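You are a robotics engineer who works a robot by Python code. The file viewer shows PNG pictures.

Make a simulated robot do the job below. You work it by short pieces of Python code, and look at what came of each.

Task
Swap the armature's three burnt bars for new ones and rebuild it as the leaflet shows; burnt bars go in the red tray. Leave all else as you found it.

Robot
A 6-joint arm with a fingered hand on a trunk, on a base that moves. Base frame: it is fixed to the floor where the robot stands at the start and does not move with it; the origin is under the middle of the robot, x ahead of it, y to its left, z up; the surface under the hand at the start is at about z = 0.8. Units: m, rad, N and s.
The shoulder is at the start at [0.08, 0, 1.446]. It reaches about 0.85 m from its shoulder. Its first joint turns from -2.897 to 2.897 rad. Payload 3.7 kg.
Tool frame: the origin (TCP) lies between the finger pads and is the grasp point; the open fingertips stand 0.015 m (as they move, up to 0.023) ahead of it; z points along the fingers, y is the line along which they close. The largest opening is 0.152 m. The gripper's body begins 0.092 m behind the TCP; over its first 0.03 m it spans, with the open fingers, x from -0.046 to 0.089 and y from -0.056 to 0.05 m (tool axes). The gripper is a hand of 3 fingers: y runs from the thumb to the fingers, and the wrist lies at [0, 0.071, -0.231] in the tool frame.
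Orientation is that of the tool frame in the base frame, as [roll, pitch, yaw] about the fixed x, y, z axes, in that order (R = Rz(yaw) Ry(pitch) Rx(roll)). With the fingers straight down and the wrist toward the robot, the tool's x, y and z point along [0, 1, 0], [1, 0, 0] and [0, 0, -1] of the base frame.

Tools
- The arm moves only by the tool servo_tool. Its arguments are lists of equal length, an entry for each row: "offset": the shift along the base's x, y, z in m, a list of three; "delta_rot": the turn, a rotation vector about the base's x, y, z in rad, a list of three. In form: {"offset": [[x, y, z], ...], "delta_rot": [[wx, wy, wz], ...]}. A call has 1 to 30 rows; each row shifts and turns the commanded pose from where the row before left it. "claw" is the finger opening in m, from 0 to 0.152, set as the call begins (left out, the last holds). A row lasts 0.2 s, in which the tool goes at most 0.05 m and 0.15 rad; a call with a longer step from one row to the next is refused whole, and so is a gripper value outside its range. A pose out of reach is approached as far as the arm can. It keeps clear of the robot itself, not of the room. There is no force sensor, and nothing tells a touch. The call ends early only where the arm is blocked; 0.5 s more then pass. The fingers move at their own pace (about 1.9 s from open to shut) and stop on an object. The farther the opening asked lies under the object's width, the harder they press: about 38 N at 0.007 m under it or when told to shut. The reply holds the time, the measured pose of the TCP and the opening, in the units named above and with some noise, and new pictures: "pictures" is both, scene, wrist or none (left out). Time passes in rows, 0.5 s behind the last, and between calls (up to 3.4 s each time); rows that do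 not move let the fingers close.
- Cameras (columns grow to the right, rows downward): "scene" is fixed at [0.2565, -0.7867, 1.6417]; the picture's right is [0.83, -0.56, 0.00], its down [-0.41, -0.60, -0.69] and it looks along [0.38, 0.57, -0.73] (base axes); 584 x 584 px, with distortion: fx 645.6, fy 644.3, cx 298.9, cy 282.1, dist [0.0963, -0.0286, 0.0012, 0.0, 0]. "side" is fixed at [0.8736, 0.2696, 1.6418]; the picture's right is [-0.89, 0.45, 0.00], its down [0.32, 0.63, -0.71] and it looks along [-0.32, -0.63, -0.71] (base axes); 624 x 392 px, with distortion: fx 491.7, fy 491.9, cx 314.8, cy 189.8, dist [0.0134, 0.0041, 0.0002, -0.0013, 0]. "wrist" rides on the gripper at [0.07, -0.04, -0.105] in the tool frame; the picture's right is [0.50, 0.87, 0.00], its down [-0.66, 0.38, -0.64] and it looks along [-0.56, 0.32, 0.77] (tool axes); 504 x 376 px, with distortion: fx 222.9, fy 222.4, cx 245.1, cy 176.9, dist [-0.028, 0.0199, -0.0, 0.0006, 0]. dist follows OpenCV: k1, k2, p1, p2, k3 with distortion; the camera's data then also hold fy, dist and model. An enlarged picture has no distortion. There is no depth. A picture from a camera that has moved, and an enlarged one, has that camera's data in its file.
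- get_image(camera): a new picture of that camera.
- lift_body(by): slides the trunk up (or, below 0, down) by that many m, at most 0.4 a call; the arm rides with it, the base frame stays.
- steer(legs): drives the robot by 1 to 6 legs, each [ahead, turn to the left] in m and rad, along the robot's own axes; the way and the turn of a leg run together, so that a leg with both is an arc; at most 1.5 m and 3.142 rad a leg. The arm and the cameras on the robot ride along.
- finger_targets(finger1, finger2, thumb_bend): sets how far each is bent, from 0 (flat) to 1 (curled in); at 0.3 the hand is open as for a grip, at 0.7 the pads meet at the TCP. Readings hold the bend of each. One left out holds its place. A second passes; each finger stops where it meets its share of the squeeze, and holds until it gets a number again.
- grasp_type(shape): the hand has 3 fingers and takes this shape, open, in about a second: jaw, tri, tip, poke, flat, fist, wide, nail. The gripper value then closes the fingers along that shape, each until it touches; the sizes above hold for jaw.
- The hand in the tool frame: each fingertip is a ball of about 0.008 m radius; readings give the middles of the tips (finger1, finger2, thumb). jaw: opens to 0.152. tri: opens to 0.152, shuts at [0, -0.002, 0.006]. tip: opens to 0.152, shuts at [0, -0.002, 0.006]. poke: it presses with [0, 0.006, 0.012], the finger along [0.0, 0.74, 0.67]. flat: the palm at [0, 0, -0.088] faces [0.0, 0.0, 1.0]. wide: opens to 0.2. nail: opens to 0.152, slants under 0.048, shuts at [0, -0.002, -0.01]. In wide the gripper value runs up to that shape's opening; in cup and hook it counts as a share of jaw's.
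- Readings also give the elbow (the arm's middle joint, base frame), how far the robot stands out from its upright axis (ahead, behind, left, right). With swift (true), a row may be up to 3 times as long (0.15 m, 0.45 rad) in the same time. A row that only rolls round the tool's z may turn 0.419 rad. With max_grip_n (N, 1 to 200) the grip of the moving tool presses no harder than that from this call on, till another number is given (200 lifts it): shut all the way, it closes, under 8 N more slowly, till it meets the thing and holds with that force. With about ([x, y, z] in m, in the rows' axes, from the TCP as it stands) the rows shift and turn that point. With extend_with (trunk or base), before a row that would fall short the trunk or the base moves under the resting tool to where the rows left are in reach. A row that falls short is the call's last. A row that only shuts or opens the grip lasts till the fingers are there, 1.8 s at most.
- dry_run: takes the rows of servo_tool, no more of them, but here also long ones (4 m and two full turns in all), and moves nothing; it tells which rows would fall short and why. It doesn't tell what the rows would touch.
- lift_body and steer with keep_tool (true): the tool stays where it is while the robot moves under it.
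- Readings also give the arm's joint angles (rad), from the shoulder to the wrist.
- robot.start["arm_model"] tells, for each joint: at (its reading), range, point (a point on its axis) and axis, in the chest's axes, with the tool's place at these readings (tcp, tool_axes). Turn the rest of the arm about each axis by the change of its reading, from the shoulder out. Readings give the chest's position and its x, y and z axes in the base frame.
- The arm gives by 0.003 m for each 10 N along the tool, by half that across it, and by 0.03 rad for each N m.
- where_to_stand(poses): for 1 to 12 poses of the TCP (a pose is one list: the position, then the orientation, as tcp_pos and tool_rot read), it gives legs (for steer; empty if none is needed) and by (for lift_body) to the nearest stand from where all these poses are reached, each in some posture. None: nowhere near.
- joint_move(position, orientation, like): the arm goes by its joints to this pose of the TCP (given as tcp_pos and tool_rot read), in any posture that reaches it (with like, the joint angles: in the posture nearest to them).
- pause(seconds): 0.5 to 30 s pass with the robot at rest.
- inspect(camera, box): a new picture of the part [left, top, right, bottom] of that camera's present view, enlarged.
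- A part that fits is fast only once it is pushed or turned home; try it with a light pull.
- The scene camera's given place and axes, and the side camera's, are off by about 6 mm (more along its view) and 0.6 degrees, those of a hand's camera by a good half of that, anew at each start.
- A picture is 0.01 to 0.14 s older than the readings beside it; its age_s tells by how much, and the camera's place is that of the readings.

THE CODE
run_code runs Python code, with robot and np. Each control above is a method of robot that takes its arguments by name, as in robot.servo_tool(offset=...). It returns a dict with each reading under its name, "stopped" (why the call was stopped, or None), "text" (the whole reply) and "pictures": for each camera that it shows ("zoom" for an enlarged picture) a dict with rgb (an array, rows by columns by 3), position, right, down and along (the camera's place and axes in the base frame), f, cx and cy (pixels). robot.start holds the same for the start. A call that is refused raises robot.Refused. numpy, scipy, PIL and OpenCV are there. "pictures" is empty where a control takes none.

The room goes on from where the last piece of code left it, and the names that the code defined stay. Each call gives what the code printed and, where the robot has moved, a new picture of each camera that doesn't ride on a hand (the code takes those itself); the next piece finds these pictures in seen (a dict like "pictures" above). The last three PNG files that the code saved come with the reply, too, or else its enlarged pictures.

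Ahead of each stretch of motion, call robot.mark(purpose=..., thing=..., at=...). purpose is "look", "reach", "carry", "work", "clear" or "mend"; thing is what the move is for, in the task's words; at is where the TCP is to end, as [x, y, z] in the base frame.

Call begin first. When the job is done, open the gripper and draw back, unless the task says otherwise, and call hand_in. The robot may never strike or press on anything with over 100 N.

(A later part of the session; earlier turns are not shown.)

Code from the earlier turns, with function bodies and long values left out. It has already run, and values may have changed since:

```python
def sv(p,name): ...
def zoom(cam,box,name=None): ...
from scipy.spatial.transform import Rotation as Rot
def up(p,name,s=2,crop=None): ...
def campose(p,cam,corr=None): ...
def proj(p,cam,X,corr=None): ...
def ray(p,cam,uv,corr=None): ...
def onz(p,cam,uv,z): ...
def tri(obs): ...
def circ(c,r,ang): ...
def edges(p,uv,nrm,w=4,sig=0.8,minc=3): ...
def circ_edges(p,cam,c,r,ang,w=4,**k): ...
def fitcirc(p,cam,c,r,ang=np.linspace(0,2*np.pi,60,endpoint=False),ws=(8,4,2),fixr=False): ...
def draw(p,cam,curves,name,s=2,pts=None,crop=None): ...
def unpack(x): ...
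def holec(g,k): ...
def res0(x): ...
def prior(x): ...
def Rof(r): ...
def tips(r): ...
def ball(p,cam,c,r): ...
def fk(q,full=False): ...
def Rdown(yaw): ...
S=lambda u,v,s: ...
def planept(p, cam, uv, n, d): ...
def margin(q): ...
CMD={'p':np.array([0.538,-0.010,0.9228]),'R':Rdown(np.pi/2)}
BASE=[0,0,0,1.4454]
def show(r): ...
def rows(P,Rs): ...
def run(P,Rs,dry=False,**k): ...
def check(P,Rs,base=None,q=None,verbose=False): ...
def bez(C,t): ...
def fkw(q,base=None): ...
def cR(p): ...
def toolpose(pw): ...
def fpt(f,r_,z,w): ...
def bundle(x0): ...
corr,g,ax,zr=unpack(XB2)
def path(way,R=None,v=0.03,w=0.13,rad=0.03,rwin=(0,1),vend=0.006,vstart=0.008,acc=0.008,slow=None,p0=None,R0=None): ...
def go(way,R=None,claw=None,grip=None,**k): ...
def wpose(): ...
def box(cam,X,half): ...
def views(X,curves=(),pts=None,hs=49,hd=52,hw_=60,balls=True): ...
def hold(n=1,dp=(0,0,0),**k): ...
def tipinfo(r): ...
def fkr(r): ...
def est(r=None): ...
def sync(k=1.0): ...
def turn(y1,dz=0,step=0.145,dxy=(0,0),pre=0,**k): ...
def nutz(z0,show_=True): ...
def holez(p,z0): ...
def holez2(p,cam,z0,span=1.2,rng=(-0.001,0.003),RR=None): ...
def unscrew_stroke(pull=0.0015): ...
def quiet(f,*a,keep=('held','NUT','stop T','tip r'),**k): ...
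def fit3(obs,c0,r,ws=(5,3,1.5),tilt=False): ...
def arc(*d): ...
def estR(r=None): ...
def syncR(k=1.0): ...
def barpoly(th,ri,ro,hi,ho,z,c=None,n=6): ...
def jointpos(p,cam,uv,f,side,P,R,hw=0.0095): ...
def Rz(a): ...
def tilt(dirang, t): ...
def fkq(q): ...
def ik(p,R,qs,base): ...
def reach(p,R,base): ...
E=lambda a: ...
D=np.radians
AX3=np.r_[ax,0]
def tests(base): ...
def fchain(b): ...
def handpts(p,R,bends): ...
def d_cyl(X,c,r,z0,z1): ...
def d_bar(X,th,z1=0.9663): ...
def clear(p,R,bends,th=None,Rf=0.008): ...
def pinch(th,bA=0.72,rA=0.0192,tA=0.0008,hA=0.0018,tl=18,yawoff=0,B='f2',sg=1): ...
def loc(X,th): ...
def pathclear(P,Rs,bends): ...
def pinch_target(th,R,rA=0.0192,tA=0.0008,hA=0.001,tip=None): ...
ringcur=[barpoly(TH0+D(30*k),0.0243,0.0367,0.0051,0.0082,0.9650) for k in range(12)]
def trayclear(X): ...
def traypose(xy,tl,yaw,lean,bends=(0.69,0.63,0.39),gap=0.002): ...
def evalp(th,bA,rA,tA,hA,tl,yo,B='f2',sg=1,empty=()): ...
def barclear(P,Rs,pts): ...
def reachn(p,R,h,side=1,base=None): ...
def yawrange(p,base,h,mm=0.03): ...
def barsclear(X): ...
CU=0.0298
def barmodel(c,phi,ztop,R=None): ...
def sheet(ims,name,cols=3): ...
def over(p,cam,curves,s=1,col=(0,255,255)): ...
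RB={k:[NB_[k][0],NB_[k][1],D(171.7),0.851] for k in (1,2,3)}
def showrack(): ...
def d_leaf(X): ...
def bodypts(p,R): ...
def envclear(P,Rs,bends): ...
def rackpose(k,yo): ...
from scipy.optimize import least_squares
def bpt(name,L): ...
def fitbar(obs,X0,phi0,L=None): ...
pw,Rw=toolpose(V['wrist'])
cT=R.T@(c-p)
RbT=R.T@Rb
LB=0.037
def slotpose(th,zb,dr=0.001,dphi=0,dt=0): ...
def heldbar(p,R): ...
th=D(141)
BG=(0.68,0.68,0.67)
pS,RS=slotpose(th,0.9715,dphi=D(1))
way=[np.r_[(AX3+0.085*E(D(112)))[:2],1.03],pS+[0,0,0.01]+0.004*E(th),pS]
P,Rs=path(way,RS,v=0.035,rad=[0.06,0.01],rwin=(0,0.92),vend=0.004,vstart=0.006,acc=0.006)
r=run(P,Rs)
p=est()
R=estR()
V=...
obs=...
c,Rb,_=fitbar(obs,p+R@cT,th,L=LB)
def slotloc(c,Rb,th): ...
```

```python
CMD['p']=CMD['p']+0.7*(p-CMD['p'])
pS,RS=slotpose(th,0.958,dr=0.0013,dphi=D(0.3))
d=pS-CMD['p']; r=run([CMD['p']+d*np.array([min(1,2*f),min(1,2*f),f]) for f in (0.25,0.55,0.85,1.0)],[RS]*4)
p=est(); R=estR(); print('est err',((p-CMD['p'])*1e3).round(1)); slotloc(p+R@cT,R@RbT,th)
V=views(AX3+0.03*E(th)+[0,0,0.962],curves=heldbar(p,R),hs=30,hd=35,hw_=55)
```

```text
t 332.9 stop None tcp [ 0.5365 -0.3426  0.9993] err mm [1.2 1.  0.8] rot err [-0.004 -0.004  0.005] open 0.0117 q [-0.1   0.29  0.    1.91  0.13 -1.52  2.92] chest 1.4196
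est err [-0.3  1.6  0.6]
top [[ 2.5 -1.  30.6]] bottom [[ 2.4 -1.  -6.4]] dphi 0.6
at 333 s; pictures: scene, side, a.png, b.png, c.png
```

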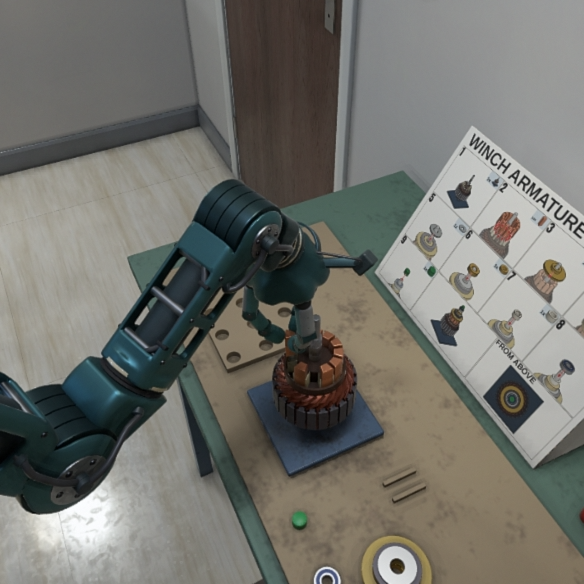

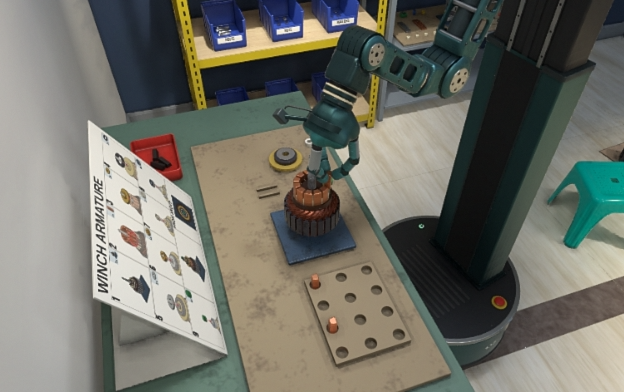

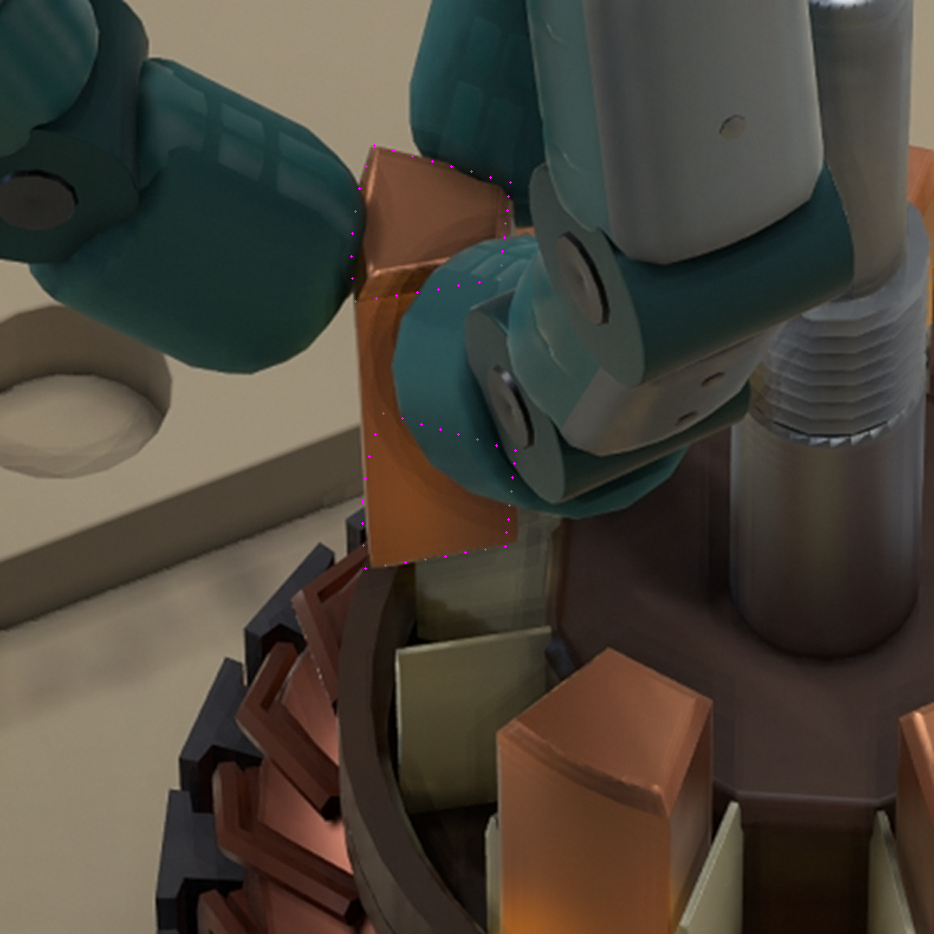

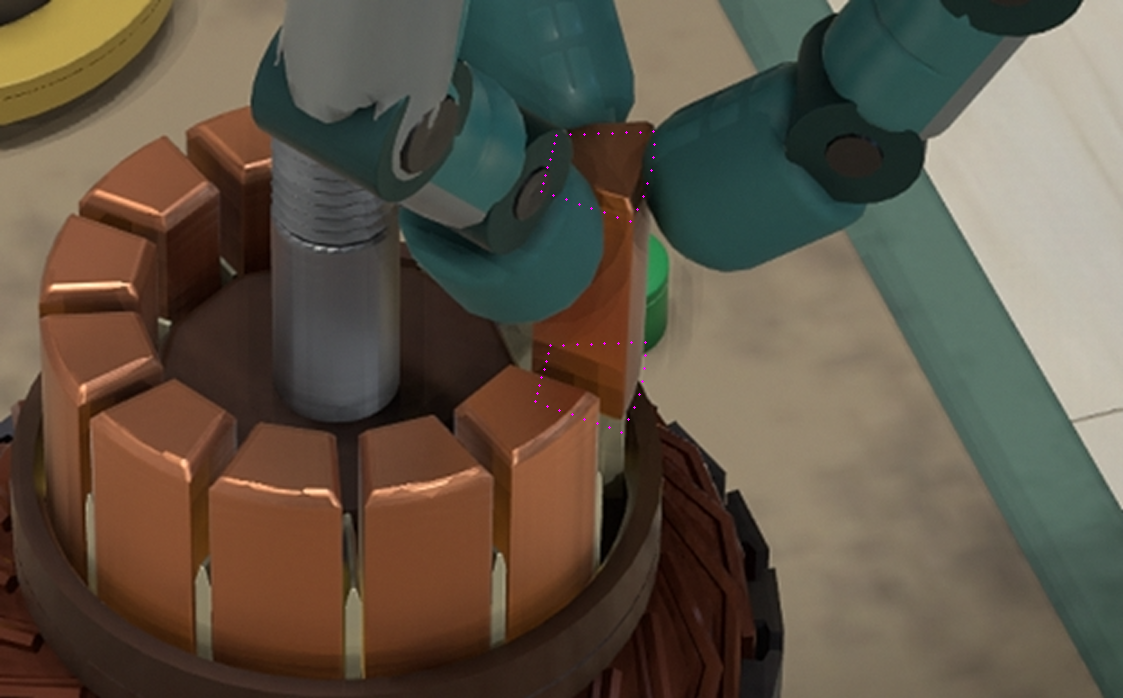

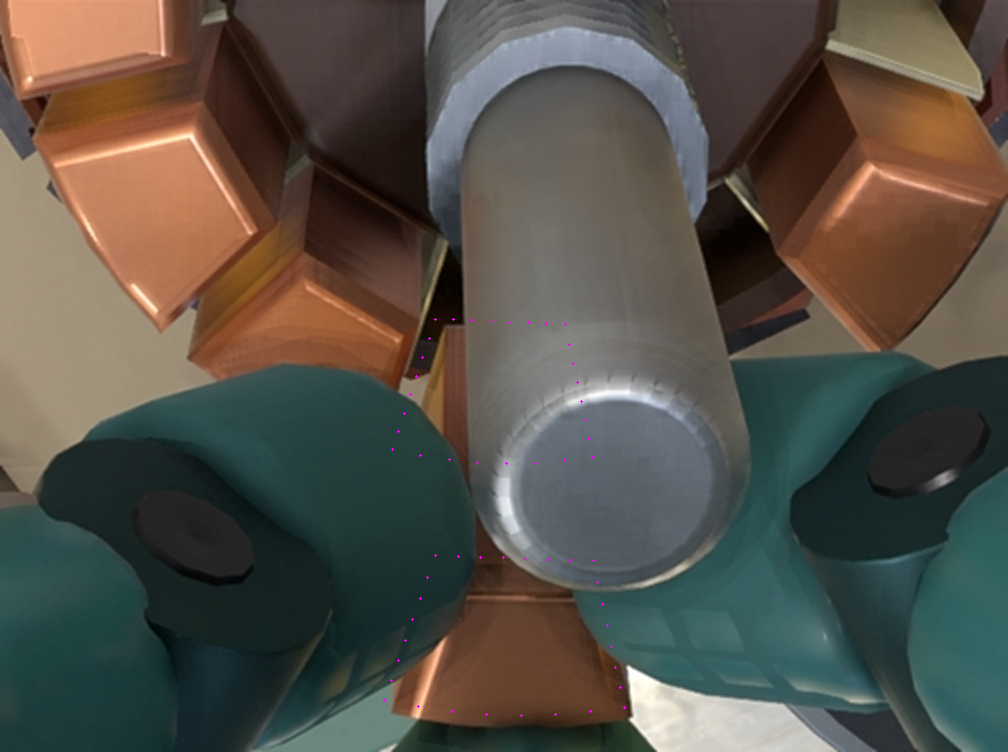

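```python
CMD['p']=CMD['p']+0.45*(p-CMD['p'])
pS,RS=slotpose(th,0.9408,dr=0.0007,dphi=0)
d=pS-CMD['p']; r=run([CMD['p']+d*np.array([min(1,3*f),min(1,3*f),f]) for f in (0.18,0.38,0.58,0.76,0.9,1.0)],[RS]*6); tipinfo(r)
p=est(); R=estR(); print('est err',((p-CMD['p'])*1e3).round(1)); slotloc(p+R@cT,R@RbT,th)
V=views(AX3+0.03*E(th)+[0,0,0.955],curves=heldbar(p,R),hs=30,hd=35,hw_=55)
```

```text
t 334.6 stop None tcp [ 0.5362 -0.3429  0.9819] err mm [0.4 1.1 0.6] rot err [-0.005 -0.005  0.   ] open 0.0112 q [-0.1   0.27  0.    1.87  0.12 -1.46  2.91] chest 1.4196
tip r [12.4 14.5 13.4] z [6.2 5.5 5.9] centre(tool) mm [-1.2 -0. ] base [-0.5  1.1 -0.1] dia 10.9 bend [0.68, 0.68, 0.67]
est err [0.1 0.7 1.2]
top [[ 1.1 -0.6 14. ]] bottom [[  0.9  -0.6 -23. ]] dphi 0.1
at 335 s; pictures: scene, side, a.png, b.png, c.png
```

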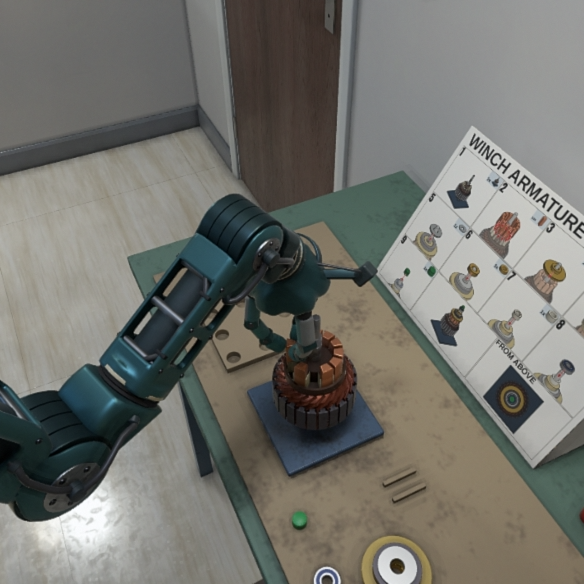

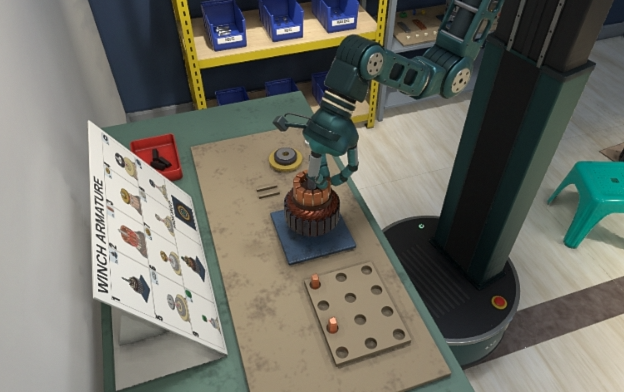

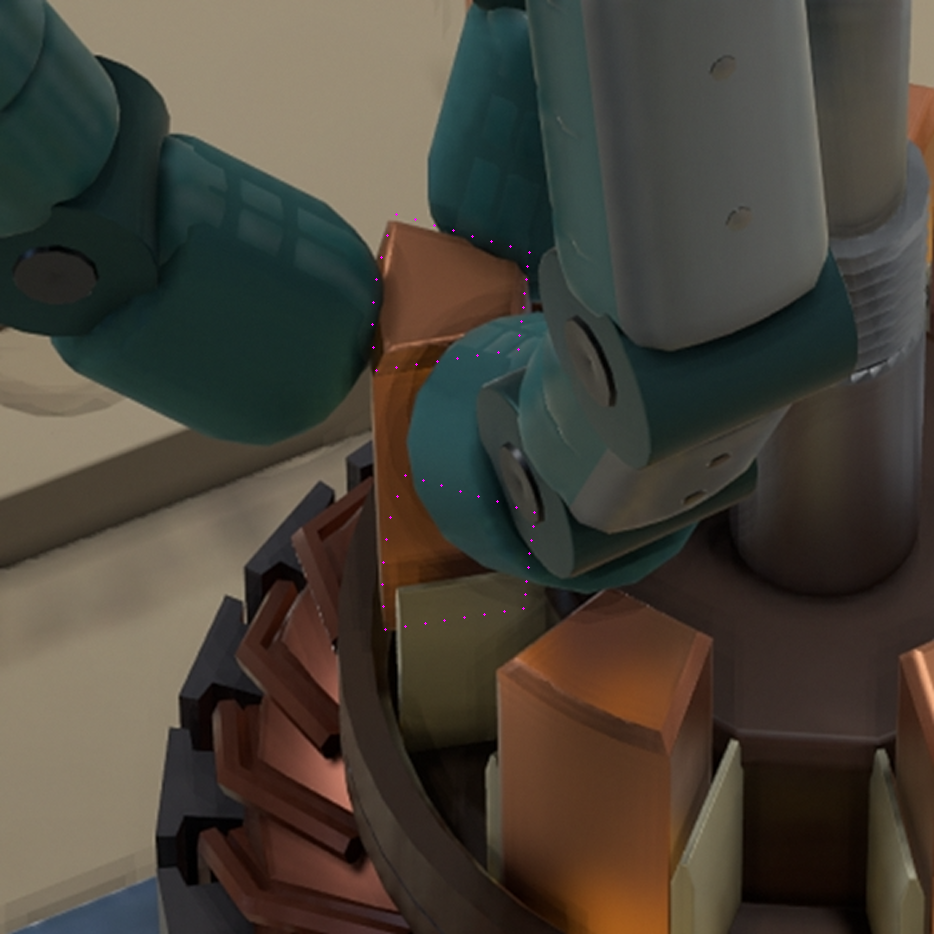

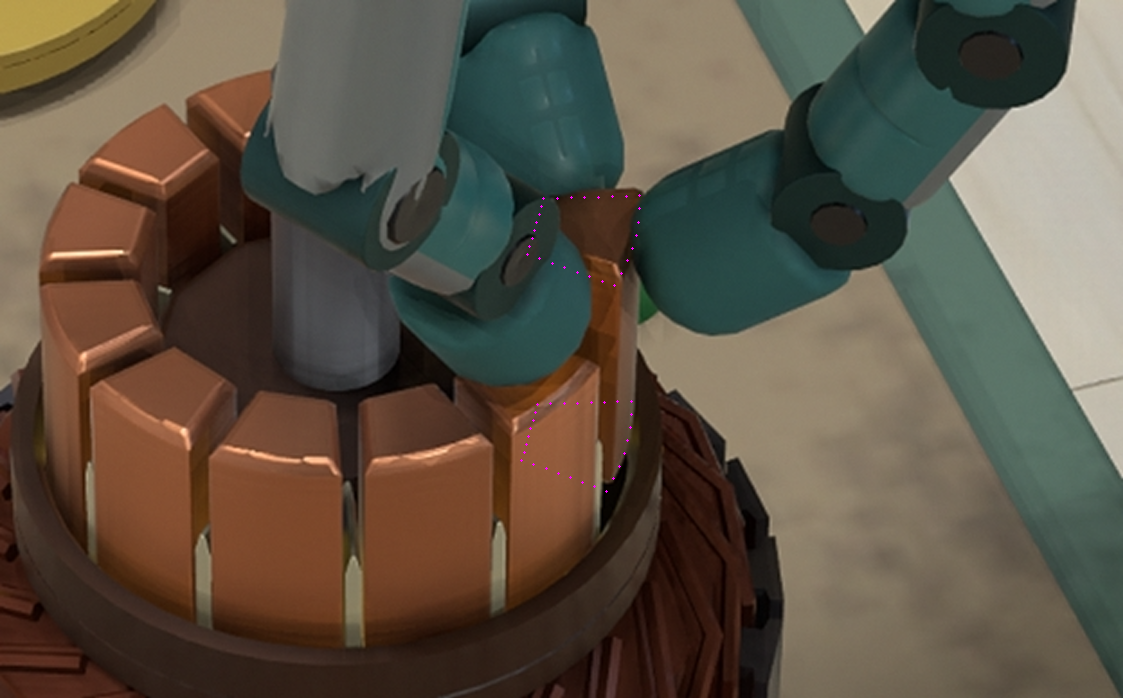

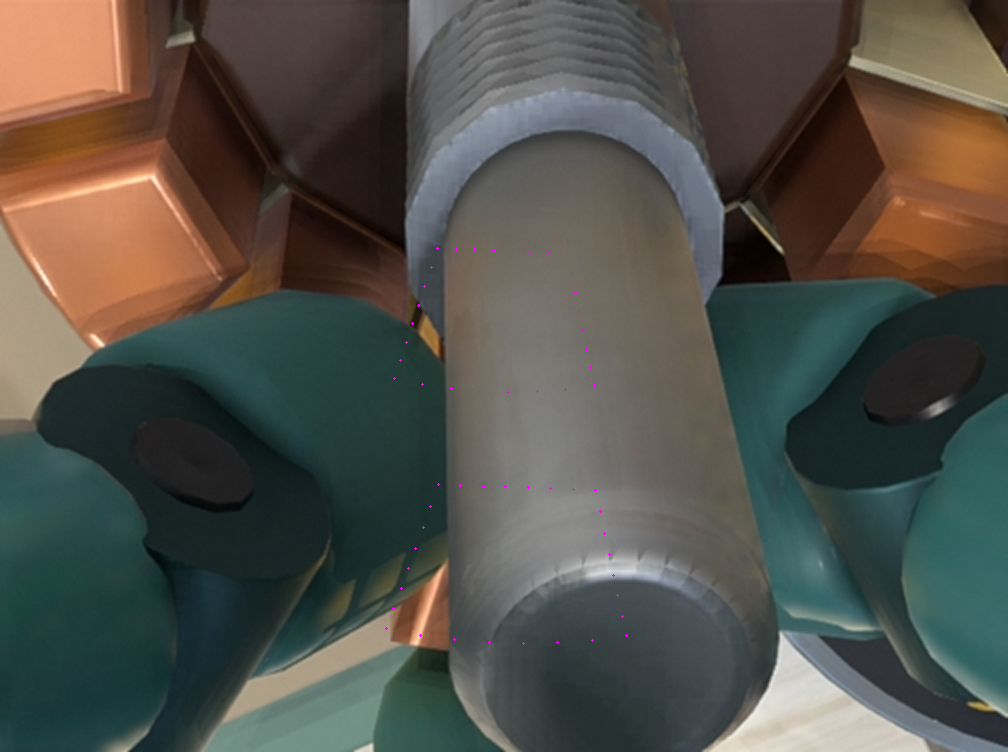

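```python
robot.mark(purpose='clear',thing='new bar',at=CMD['p'].round(4).tolist())
r=hold(2,max_grip_n=2); tipinfo(r)
r=hold(1,claw=0.022); tipinfo(r)
V=views(AX3+0.03*E(th)+[0,0,0.955],curves=ringcur,hs=30,hd=35,hw_=55)
```

```text
t 335.5 stop None tcp [ 0.5361 -0.3431  0.9817] err mm [0.3 0.9 0.4] rot err [-0.005 -0.005  0.   ] open 0.0109 q [-0.1   0.27  0.    1.87  0.12 -1.46  2.91] chest 1.4196
tip r [12.4 14.4 14.4] z [6.2 6.1 5.4] centre(tool) mm [-1.2 -0.7] base [ 0.2  1.4 -0.1] dia 11.6 bend [0.68, 0.67, 0.67]
t 336.6 stop None tcp [ 0.5361 -0.343   0.982 ] err mm [0.3 1.  0.7] rot err [-0.    -0.007  0.004] open 0.0207 q [-0.1   0.27  0.    1.87  0.12 -1.46  2.91] chest 1.4196
tip r [18.4 19.7 18.9] z [6.1 5.3 6.8] centre(tool) mm [-0.8  0.1] base [-0.4  0.6 -0. ] dia 22.0 bend [0.64, 0.64, 0.65]
at 337 s; pictures: scene, side, a.png, b.png, c.png
```

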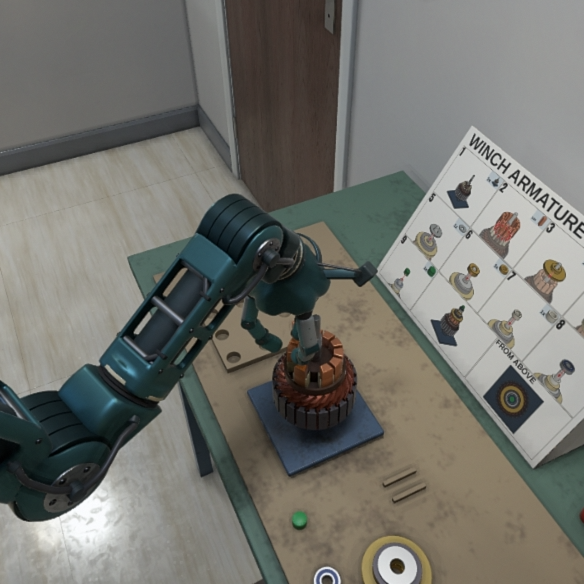

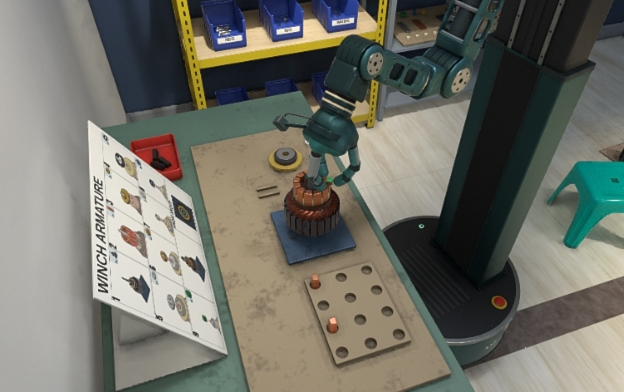

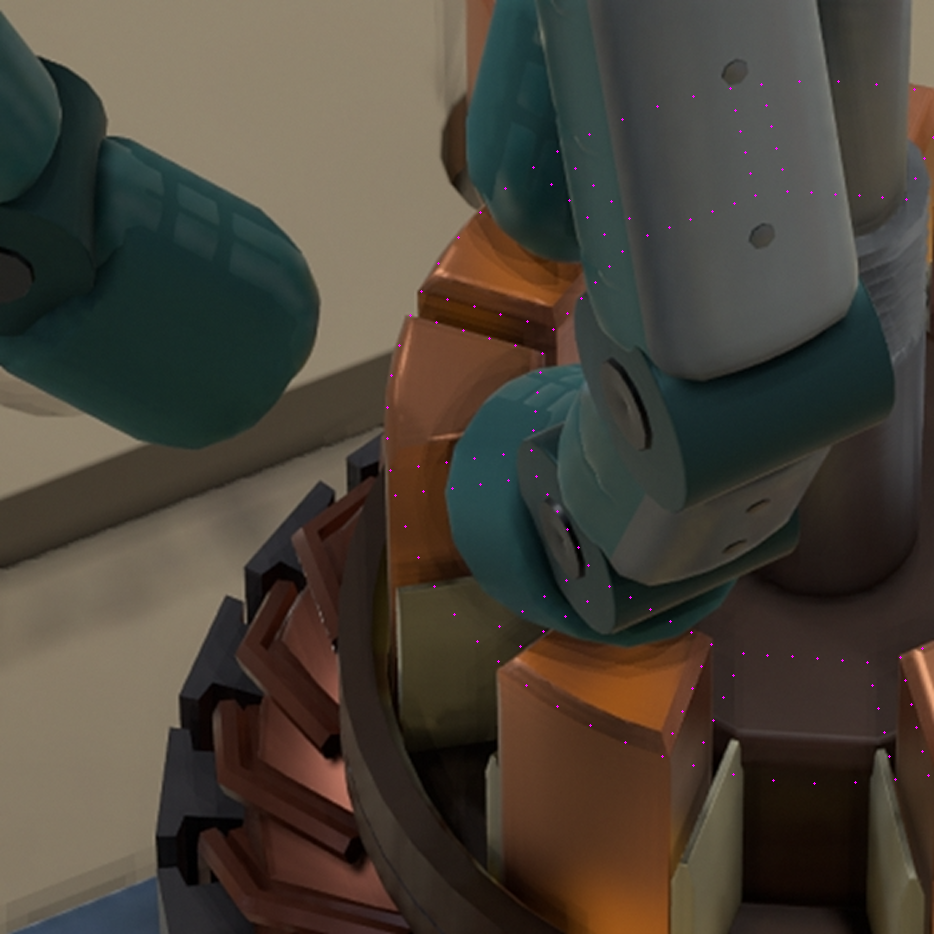

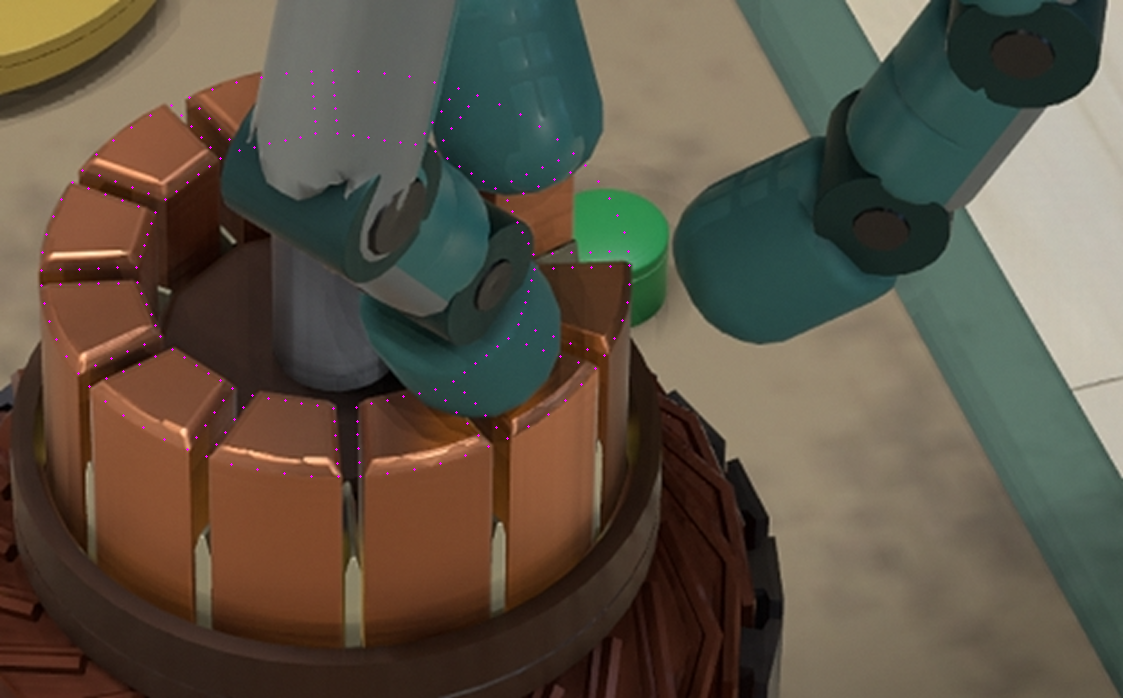

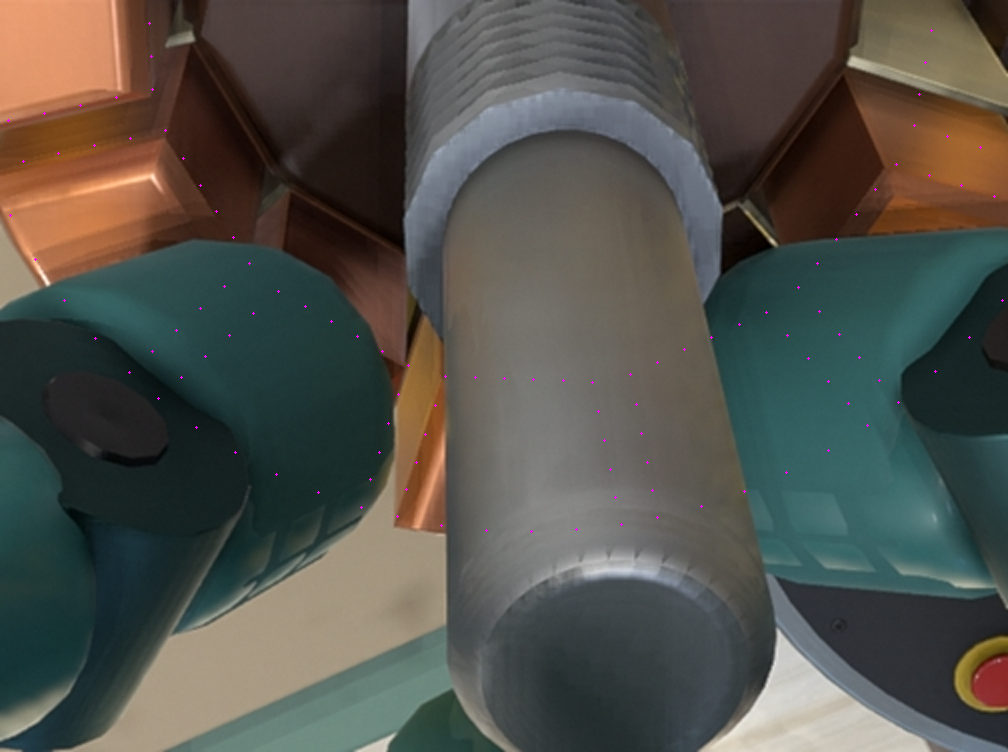

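```python
CMD['p']=CMD['p']+0.4*(est()-CMD['p'])
pG,RG=rackpose(3,0); pG=pG+0.0005*E(RB[3][2])-[0,0,0.0005]; print(pG,reachn(pG,RG,BASE[3]))
p0=CMD['p'].copy()
way=[p0+[0,0,0.022]+0.004*E(th),np.r_[(AX3+0.10*E(D(100)))[:2],1.0],pG+[0,0,0.06],pG+[0,0,0.01]]
robot.mark(purpose='reach',thing='new bar',at=pG.round(4).tolist())
P,Rs=path(way,RG,v=0.035,rad=[0.015,0.05,0.04],rwin=(0.2,0.9),vend=0.005); check(P,Rs); envclear(P,Rs,(0.6,0.6,0.6)); pathclear(P,Rs,(0.6,0.6,0.6))
```

```text
[ 0.6206 -0.2301  0.8523] (0.27, 4, 2.28)
rows 11 min margin 0.004 joint 7 row 2, max err 0.0000, min elbow 0.75 end q [-0.22  0.66  0.    0.75  0.5  -0.87  2.32]
{'leaf': 141, 'shaft body': 28, 'shaft fing': 13}
{'f1 shaft': 13.4, 'f1 ring': 13.1, 'f2 shaft': 45.0, 'f2 ring': 22.8, 'th shaft': 15.7, 'th ring': 11.8, 'palm': -80.7}
at 337 s; pictures: none, as the robot has not moved
```

```python
P,Rs=path(way,RG,v=0.035,rad=[0.015,0.05,0.04],rwin=(0.03,0.7),vend=0.005); check(P,Rs); envclear(P,Rs,(0.6,0.6,0.6)); pathclear(P,Rs,(0.6,0.6,0.6))
r=run(P,Rs,claw=0.036,max_grip_n=8); BASE[3]=r['chest position'][2]
p=est(); R=estR(); print('est err',((p-CMD['p'])*1e3).round(1)); tipinfo(r)
tp=p+np.array(r['fingertips'])@R.T
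k=3; V=views(np.r_[RB[k][:2],0.85],curves=barmodel(RB[k][:2],RB[k][2],RB[k][3]),pts=tp,hs=40,hd=45,hw_=70)
z=zoom('scene',[267,303,365,401]); draw(z,'scene',ringcur,'b.png',1.6)
```

```text
rows 11 min margin 0.084 joint 7 row 0, max err 0.0000, min elbow 0.75 end q [-0.22  0.66  0.    0.75  0.5  -0.87  2.32]
{'leaf': 141, 'shaft body': 28, 'shaft fing': 8}
{'f1 shaft': 10.0, 'f1 ring': 13.1, 'f2 shaft': 45.0, 'f2 ring': 22.8, 'th shaft': 15.8, 'th ring': 11.8, 'palm': -80.7}
t 339.4 stop None tcp [ 0.6203 -0.2299  0.8626] err mm [-0.3  0.2  0.3] rot err [-0.001 -0.003  0.001] open 0.0371 q [-0.22  0.64  0.    0.78  0.49 -0.87  2.32] chest 1.4196
est err [-1.6 -0.   0.6]
tip r [26.8 25.1 26.4] z [6.3 6.1 5.9] centre(tool) mm [ 1.  -0.3] base [ 0.9 -0.4  0. ] dia 36.2 bend [0.61, 0.61, 0.6]
at 339 s; pictures: scene, side, a.png, c.png, b.png
```

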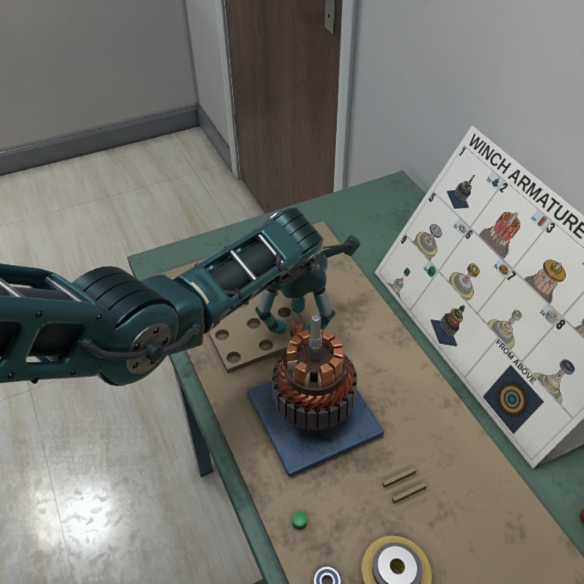

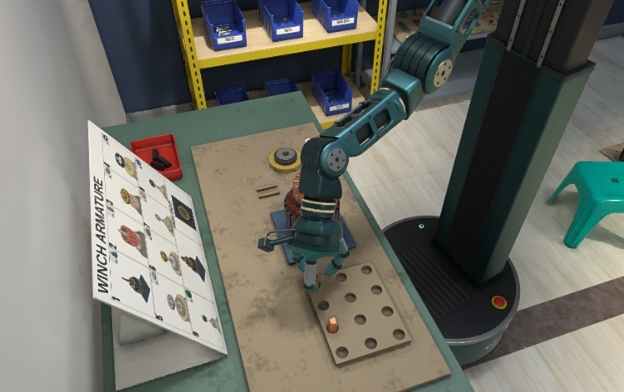

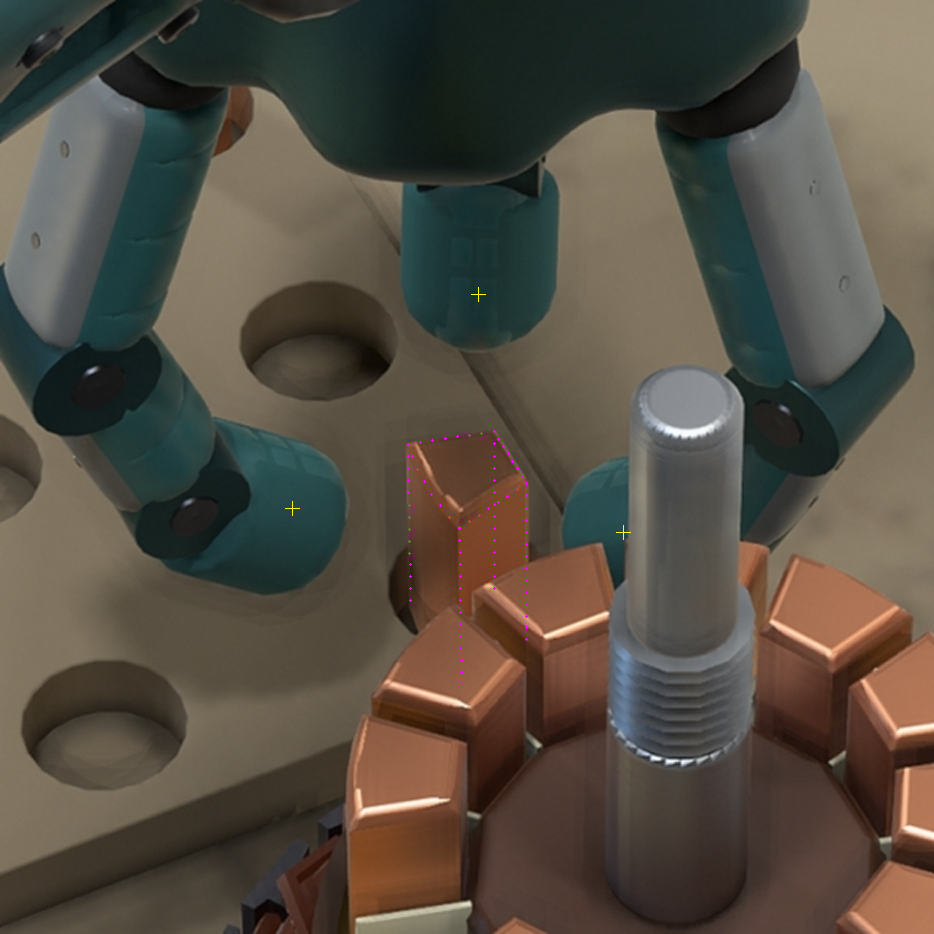

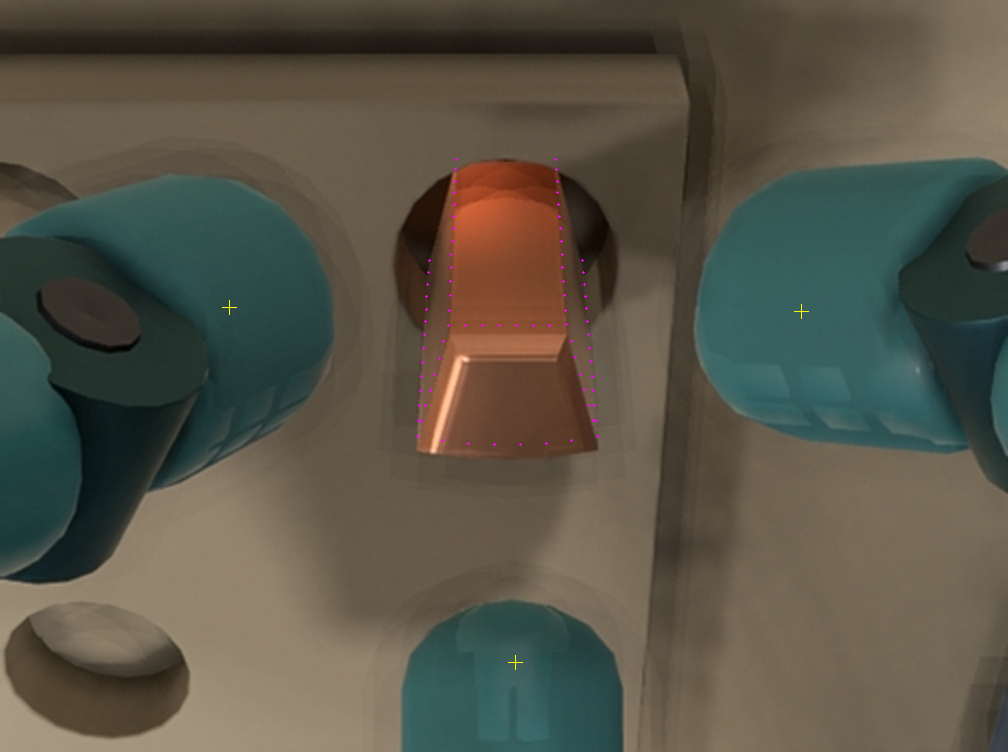

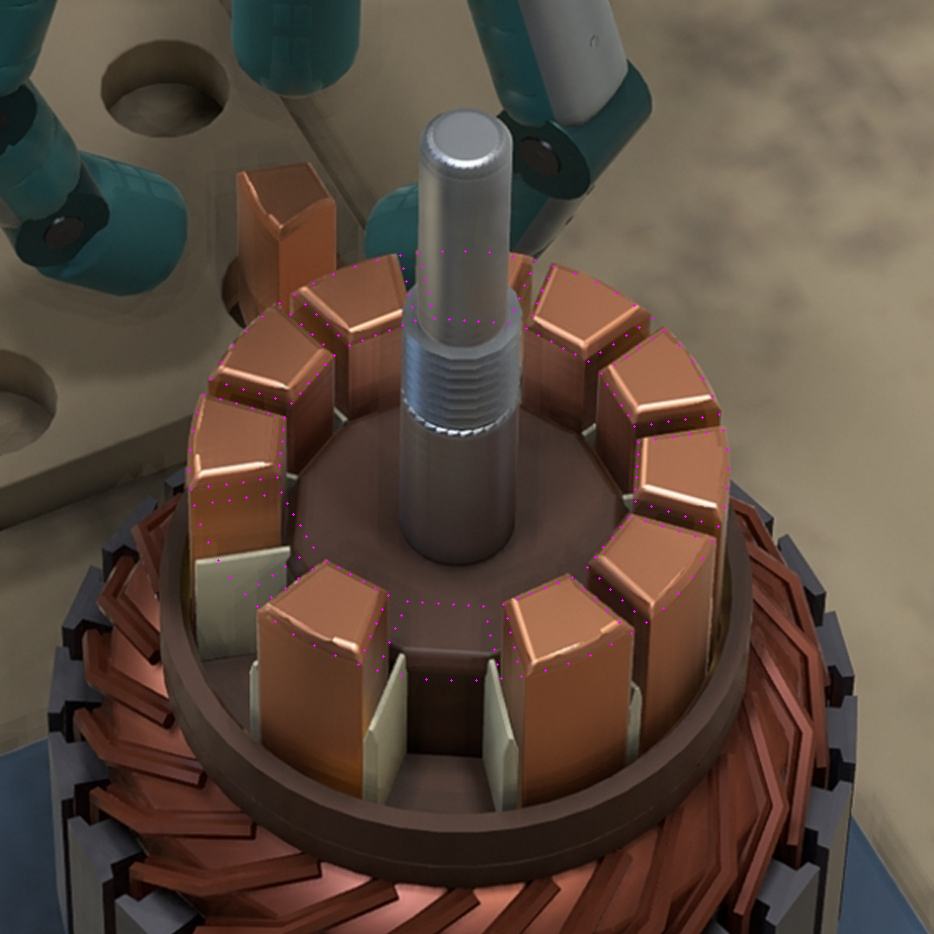

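```python
CMD['p']=CMD['p']+0.35*(p-CMD['p'])
d=pG-CMD['p']
r=run([CMD['p']+d*np.array([min(1,1.5*f),min(1,1.5*f),f]) for f in (0.4,0.8,1.0)],[RG]*3)
r=hold(1,claw=0.0,max_grip_n=8); tipinfo(r)
p=est(); R=estR(); print('est err',((p-CMD['p'])*1e3).round(1))
V=views(np.r_[RB[k][:2],0.845],curves=barmodel(RB[k][:2],RB[k][2],RB[k][3]),hs=30,hd=45,hw_=55)
cT=R.T@(np.r_[RB[k][:2],RB[k][3]]-p); RbT=R.T@Rz(RB[k][2]); print(cT)
th=D(171); pS,RS=slotpose(th,0.972,dr=0.001); p0=CMD['p'].copy()
way=[p0+[0,0,0.07],np.r_[(AX3+0.10*E(D(115)))[:2],1.015],pS+[0,0,0.012]+0.022*E(D(160)),pS]
P,Rs=path(way,RS,v=0.035,rad=[0.05,0.06,0.02],rwin=(0.2,0.9),vend=0.004,vstart=0.004,acc=0.005); check(P,Rs); pathclear(P,Rs,BG); envclear(P,Rs,BG)
print(min(min(d_cyl(X,ax,0.037,0.8,0.9663).min(),d_cyl(X,ax,0.065,0.8,0.935).min()) for a,b in zip(P,Rs) for X in heldbar(a,b)), [ (a-p0).round(4).tolist() for a in P[:4]])
```

```text
t 340.2 stop None tcp [ 0.62   -0.2305  0.8523] err mm [-0.6 -0.4 -0. ] rot err [-0.001 -0.003  0.001] open 0.0371 q [-0.22  0.67  0.    0.68  0.52 -0.82  2.28] chest 1.4196
t 342.1 stop None tcp [ 0.6199 -0.2303  0.8519] err mm [-0.7 -0.2 -0.4] rot err [-0.001 -0.003  0.001] open 0.0125 q [-0.22  0.67  0.    0.68  0.52 -0.82  2.28] chest 1.4195
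tip r [12.8 11.8 13.5] z [5.3 4.9 4.5] centre(tool) mm [ 0.6 -0.8] base [1.  0.2 0. ] dia 9.5 bend [0.68, 0.68, 0.66]
est err [-1.1 -0.7 -0.7]
[ 0.0008 -0.0015  0.0009]
rows 14 min margin 0.273 joint 6 row 11, max err 0.0000, min elbow 0.72 end q [ 0.04  0.33  0.    1.89  0.51 -1.7   2.5 ]
{'f1 shaft': 13.7, 'f1 ring': 29.7, 'f2 shaft': 29.1, 'f2 ring': 30.4, 'th shaft': 12.9, 'th ring': 29.8, 'palm': -84.2}
{'leaf': 139, 'shaft body': 33, 'shaft fing': 12}
0.005699999999999816 [[0.0, 0.0, 0.0065], [0.0, 0.0, 0.018], [-0.0008, -0.0003, 0.0344], [-0.0051, -0.0021, 0.0553]]
at 342 s; pictures: scene, side, a.png, b.png, c.png
```

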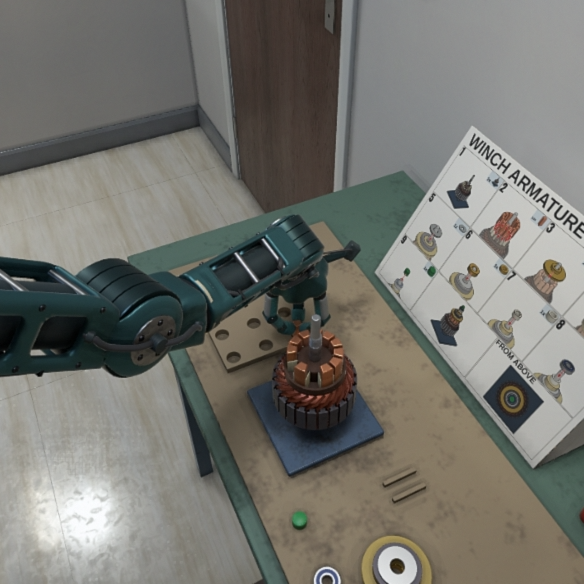

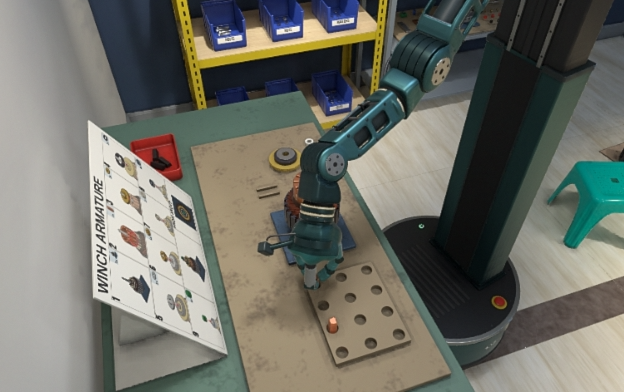

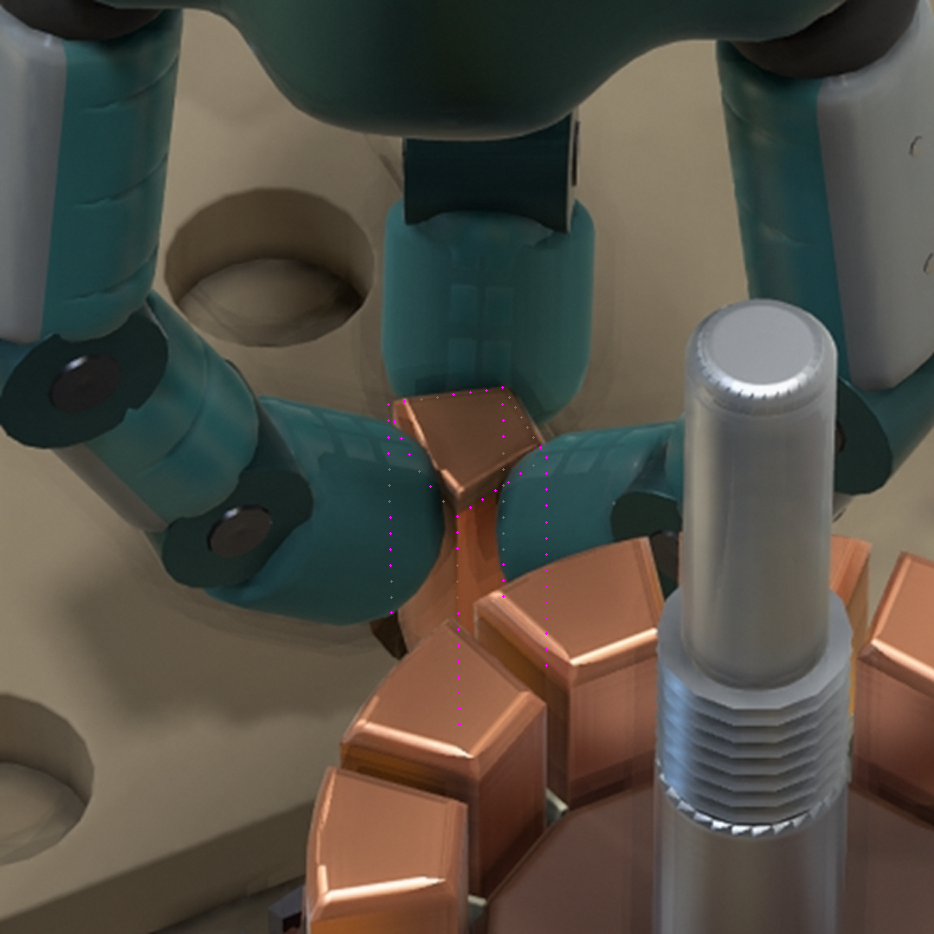

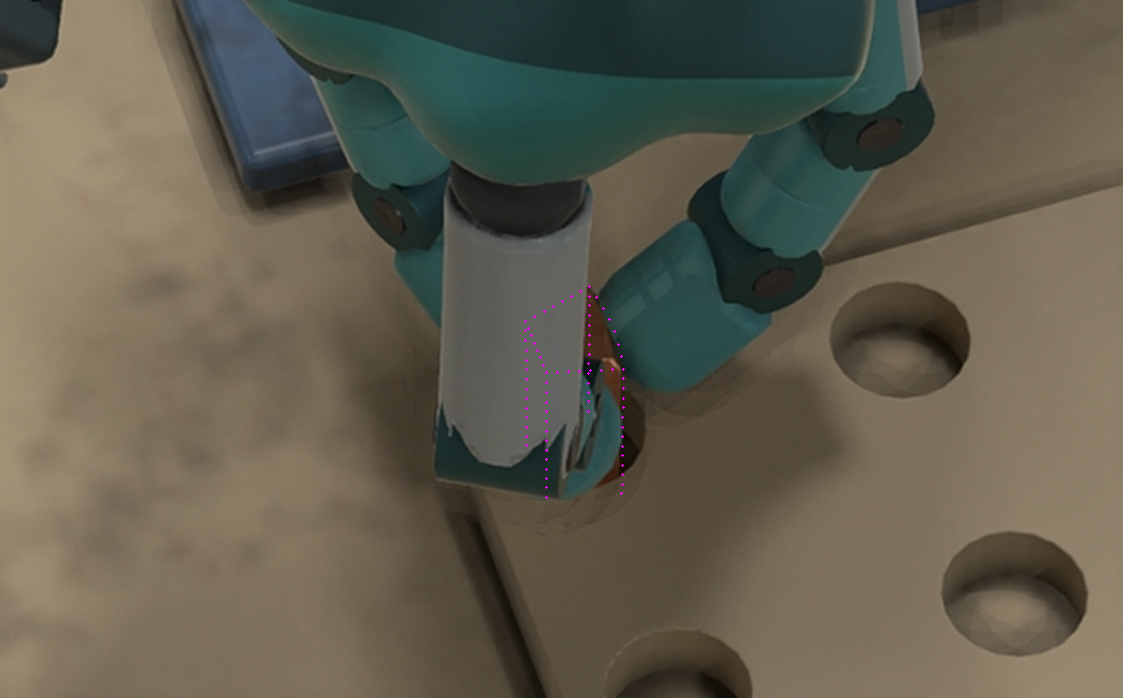

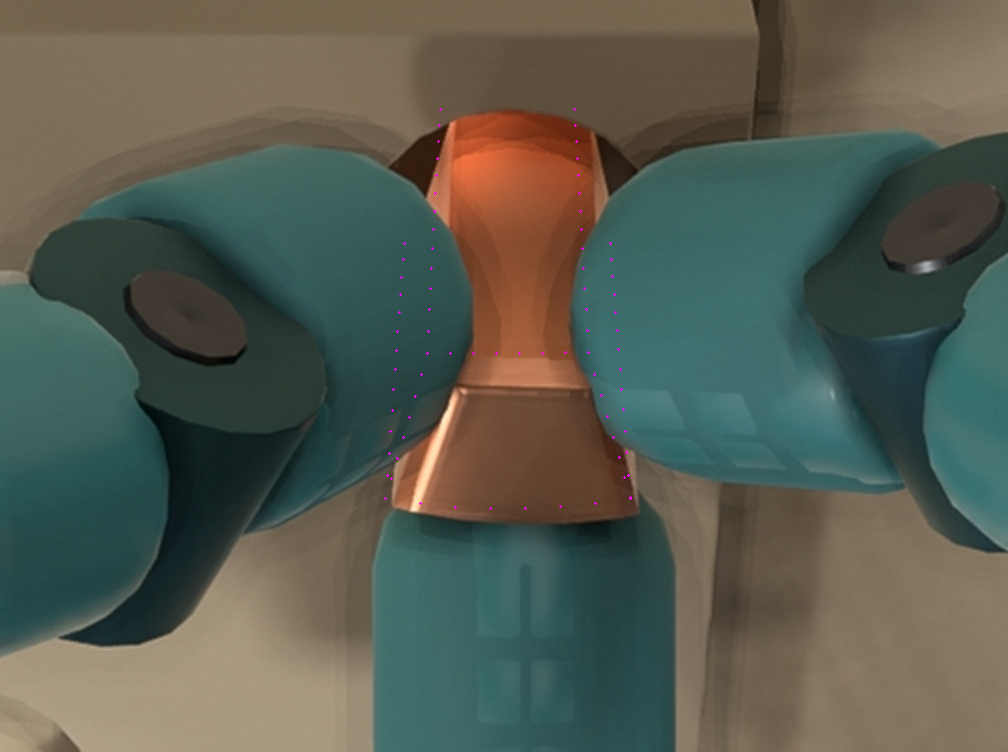

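```python
robot.mark(purpose='carry',thing='new bar',at=(pS-[0,0,0.03]).round(4).tolist())
r=run(P,Rs); BASE[3]=r['chest position'][2]; tipinfo(r)
p=est(); R=estR(); print('est err',((p-CMD['p'])*1e3).round(1)); slotloc(p+R@cT,R@RbT,th)
V=views(AX3+0.03*E(th)+[0,0,0.982],curves=heldbar(p,R),hs=32,hd=38,hw_=55)
```

```text
t 345.3 stop None tcp [ 0.5289 -0.3592  1.0089] err mm [ 0.4 -0.7 -0.9] rot err [0.003 0.    0.003] open 0.0124 q [ 0.04  0.33  0.    1.89  0.51 -1.7   2.49] chest 1.4196
tip r [13.  11.8 13.5] z [7.2 4.9 4.5] centre(tool) mm [ 0.7 -0.7] base [1.  0.1 0. ] dia 9.5 bend [0.68, 0.68, 0.66]
est err [ 0.2 -0.5 -0.6]
top [[ 0.8  0.5 43.4]] bottom [[0.8 0.3 6.4]] dphi 0.2
at 345 s; pictures: scene, side, a.png, b.png, c.png
```

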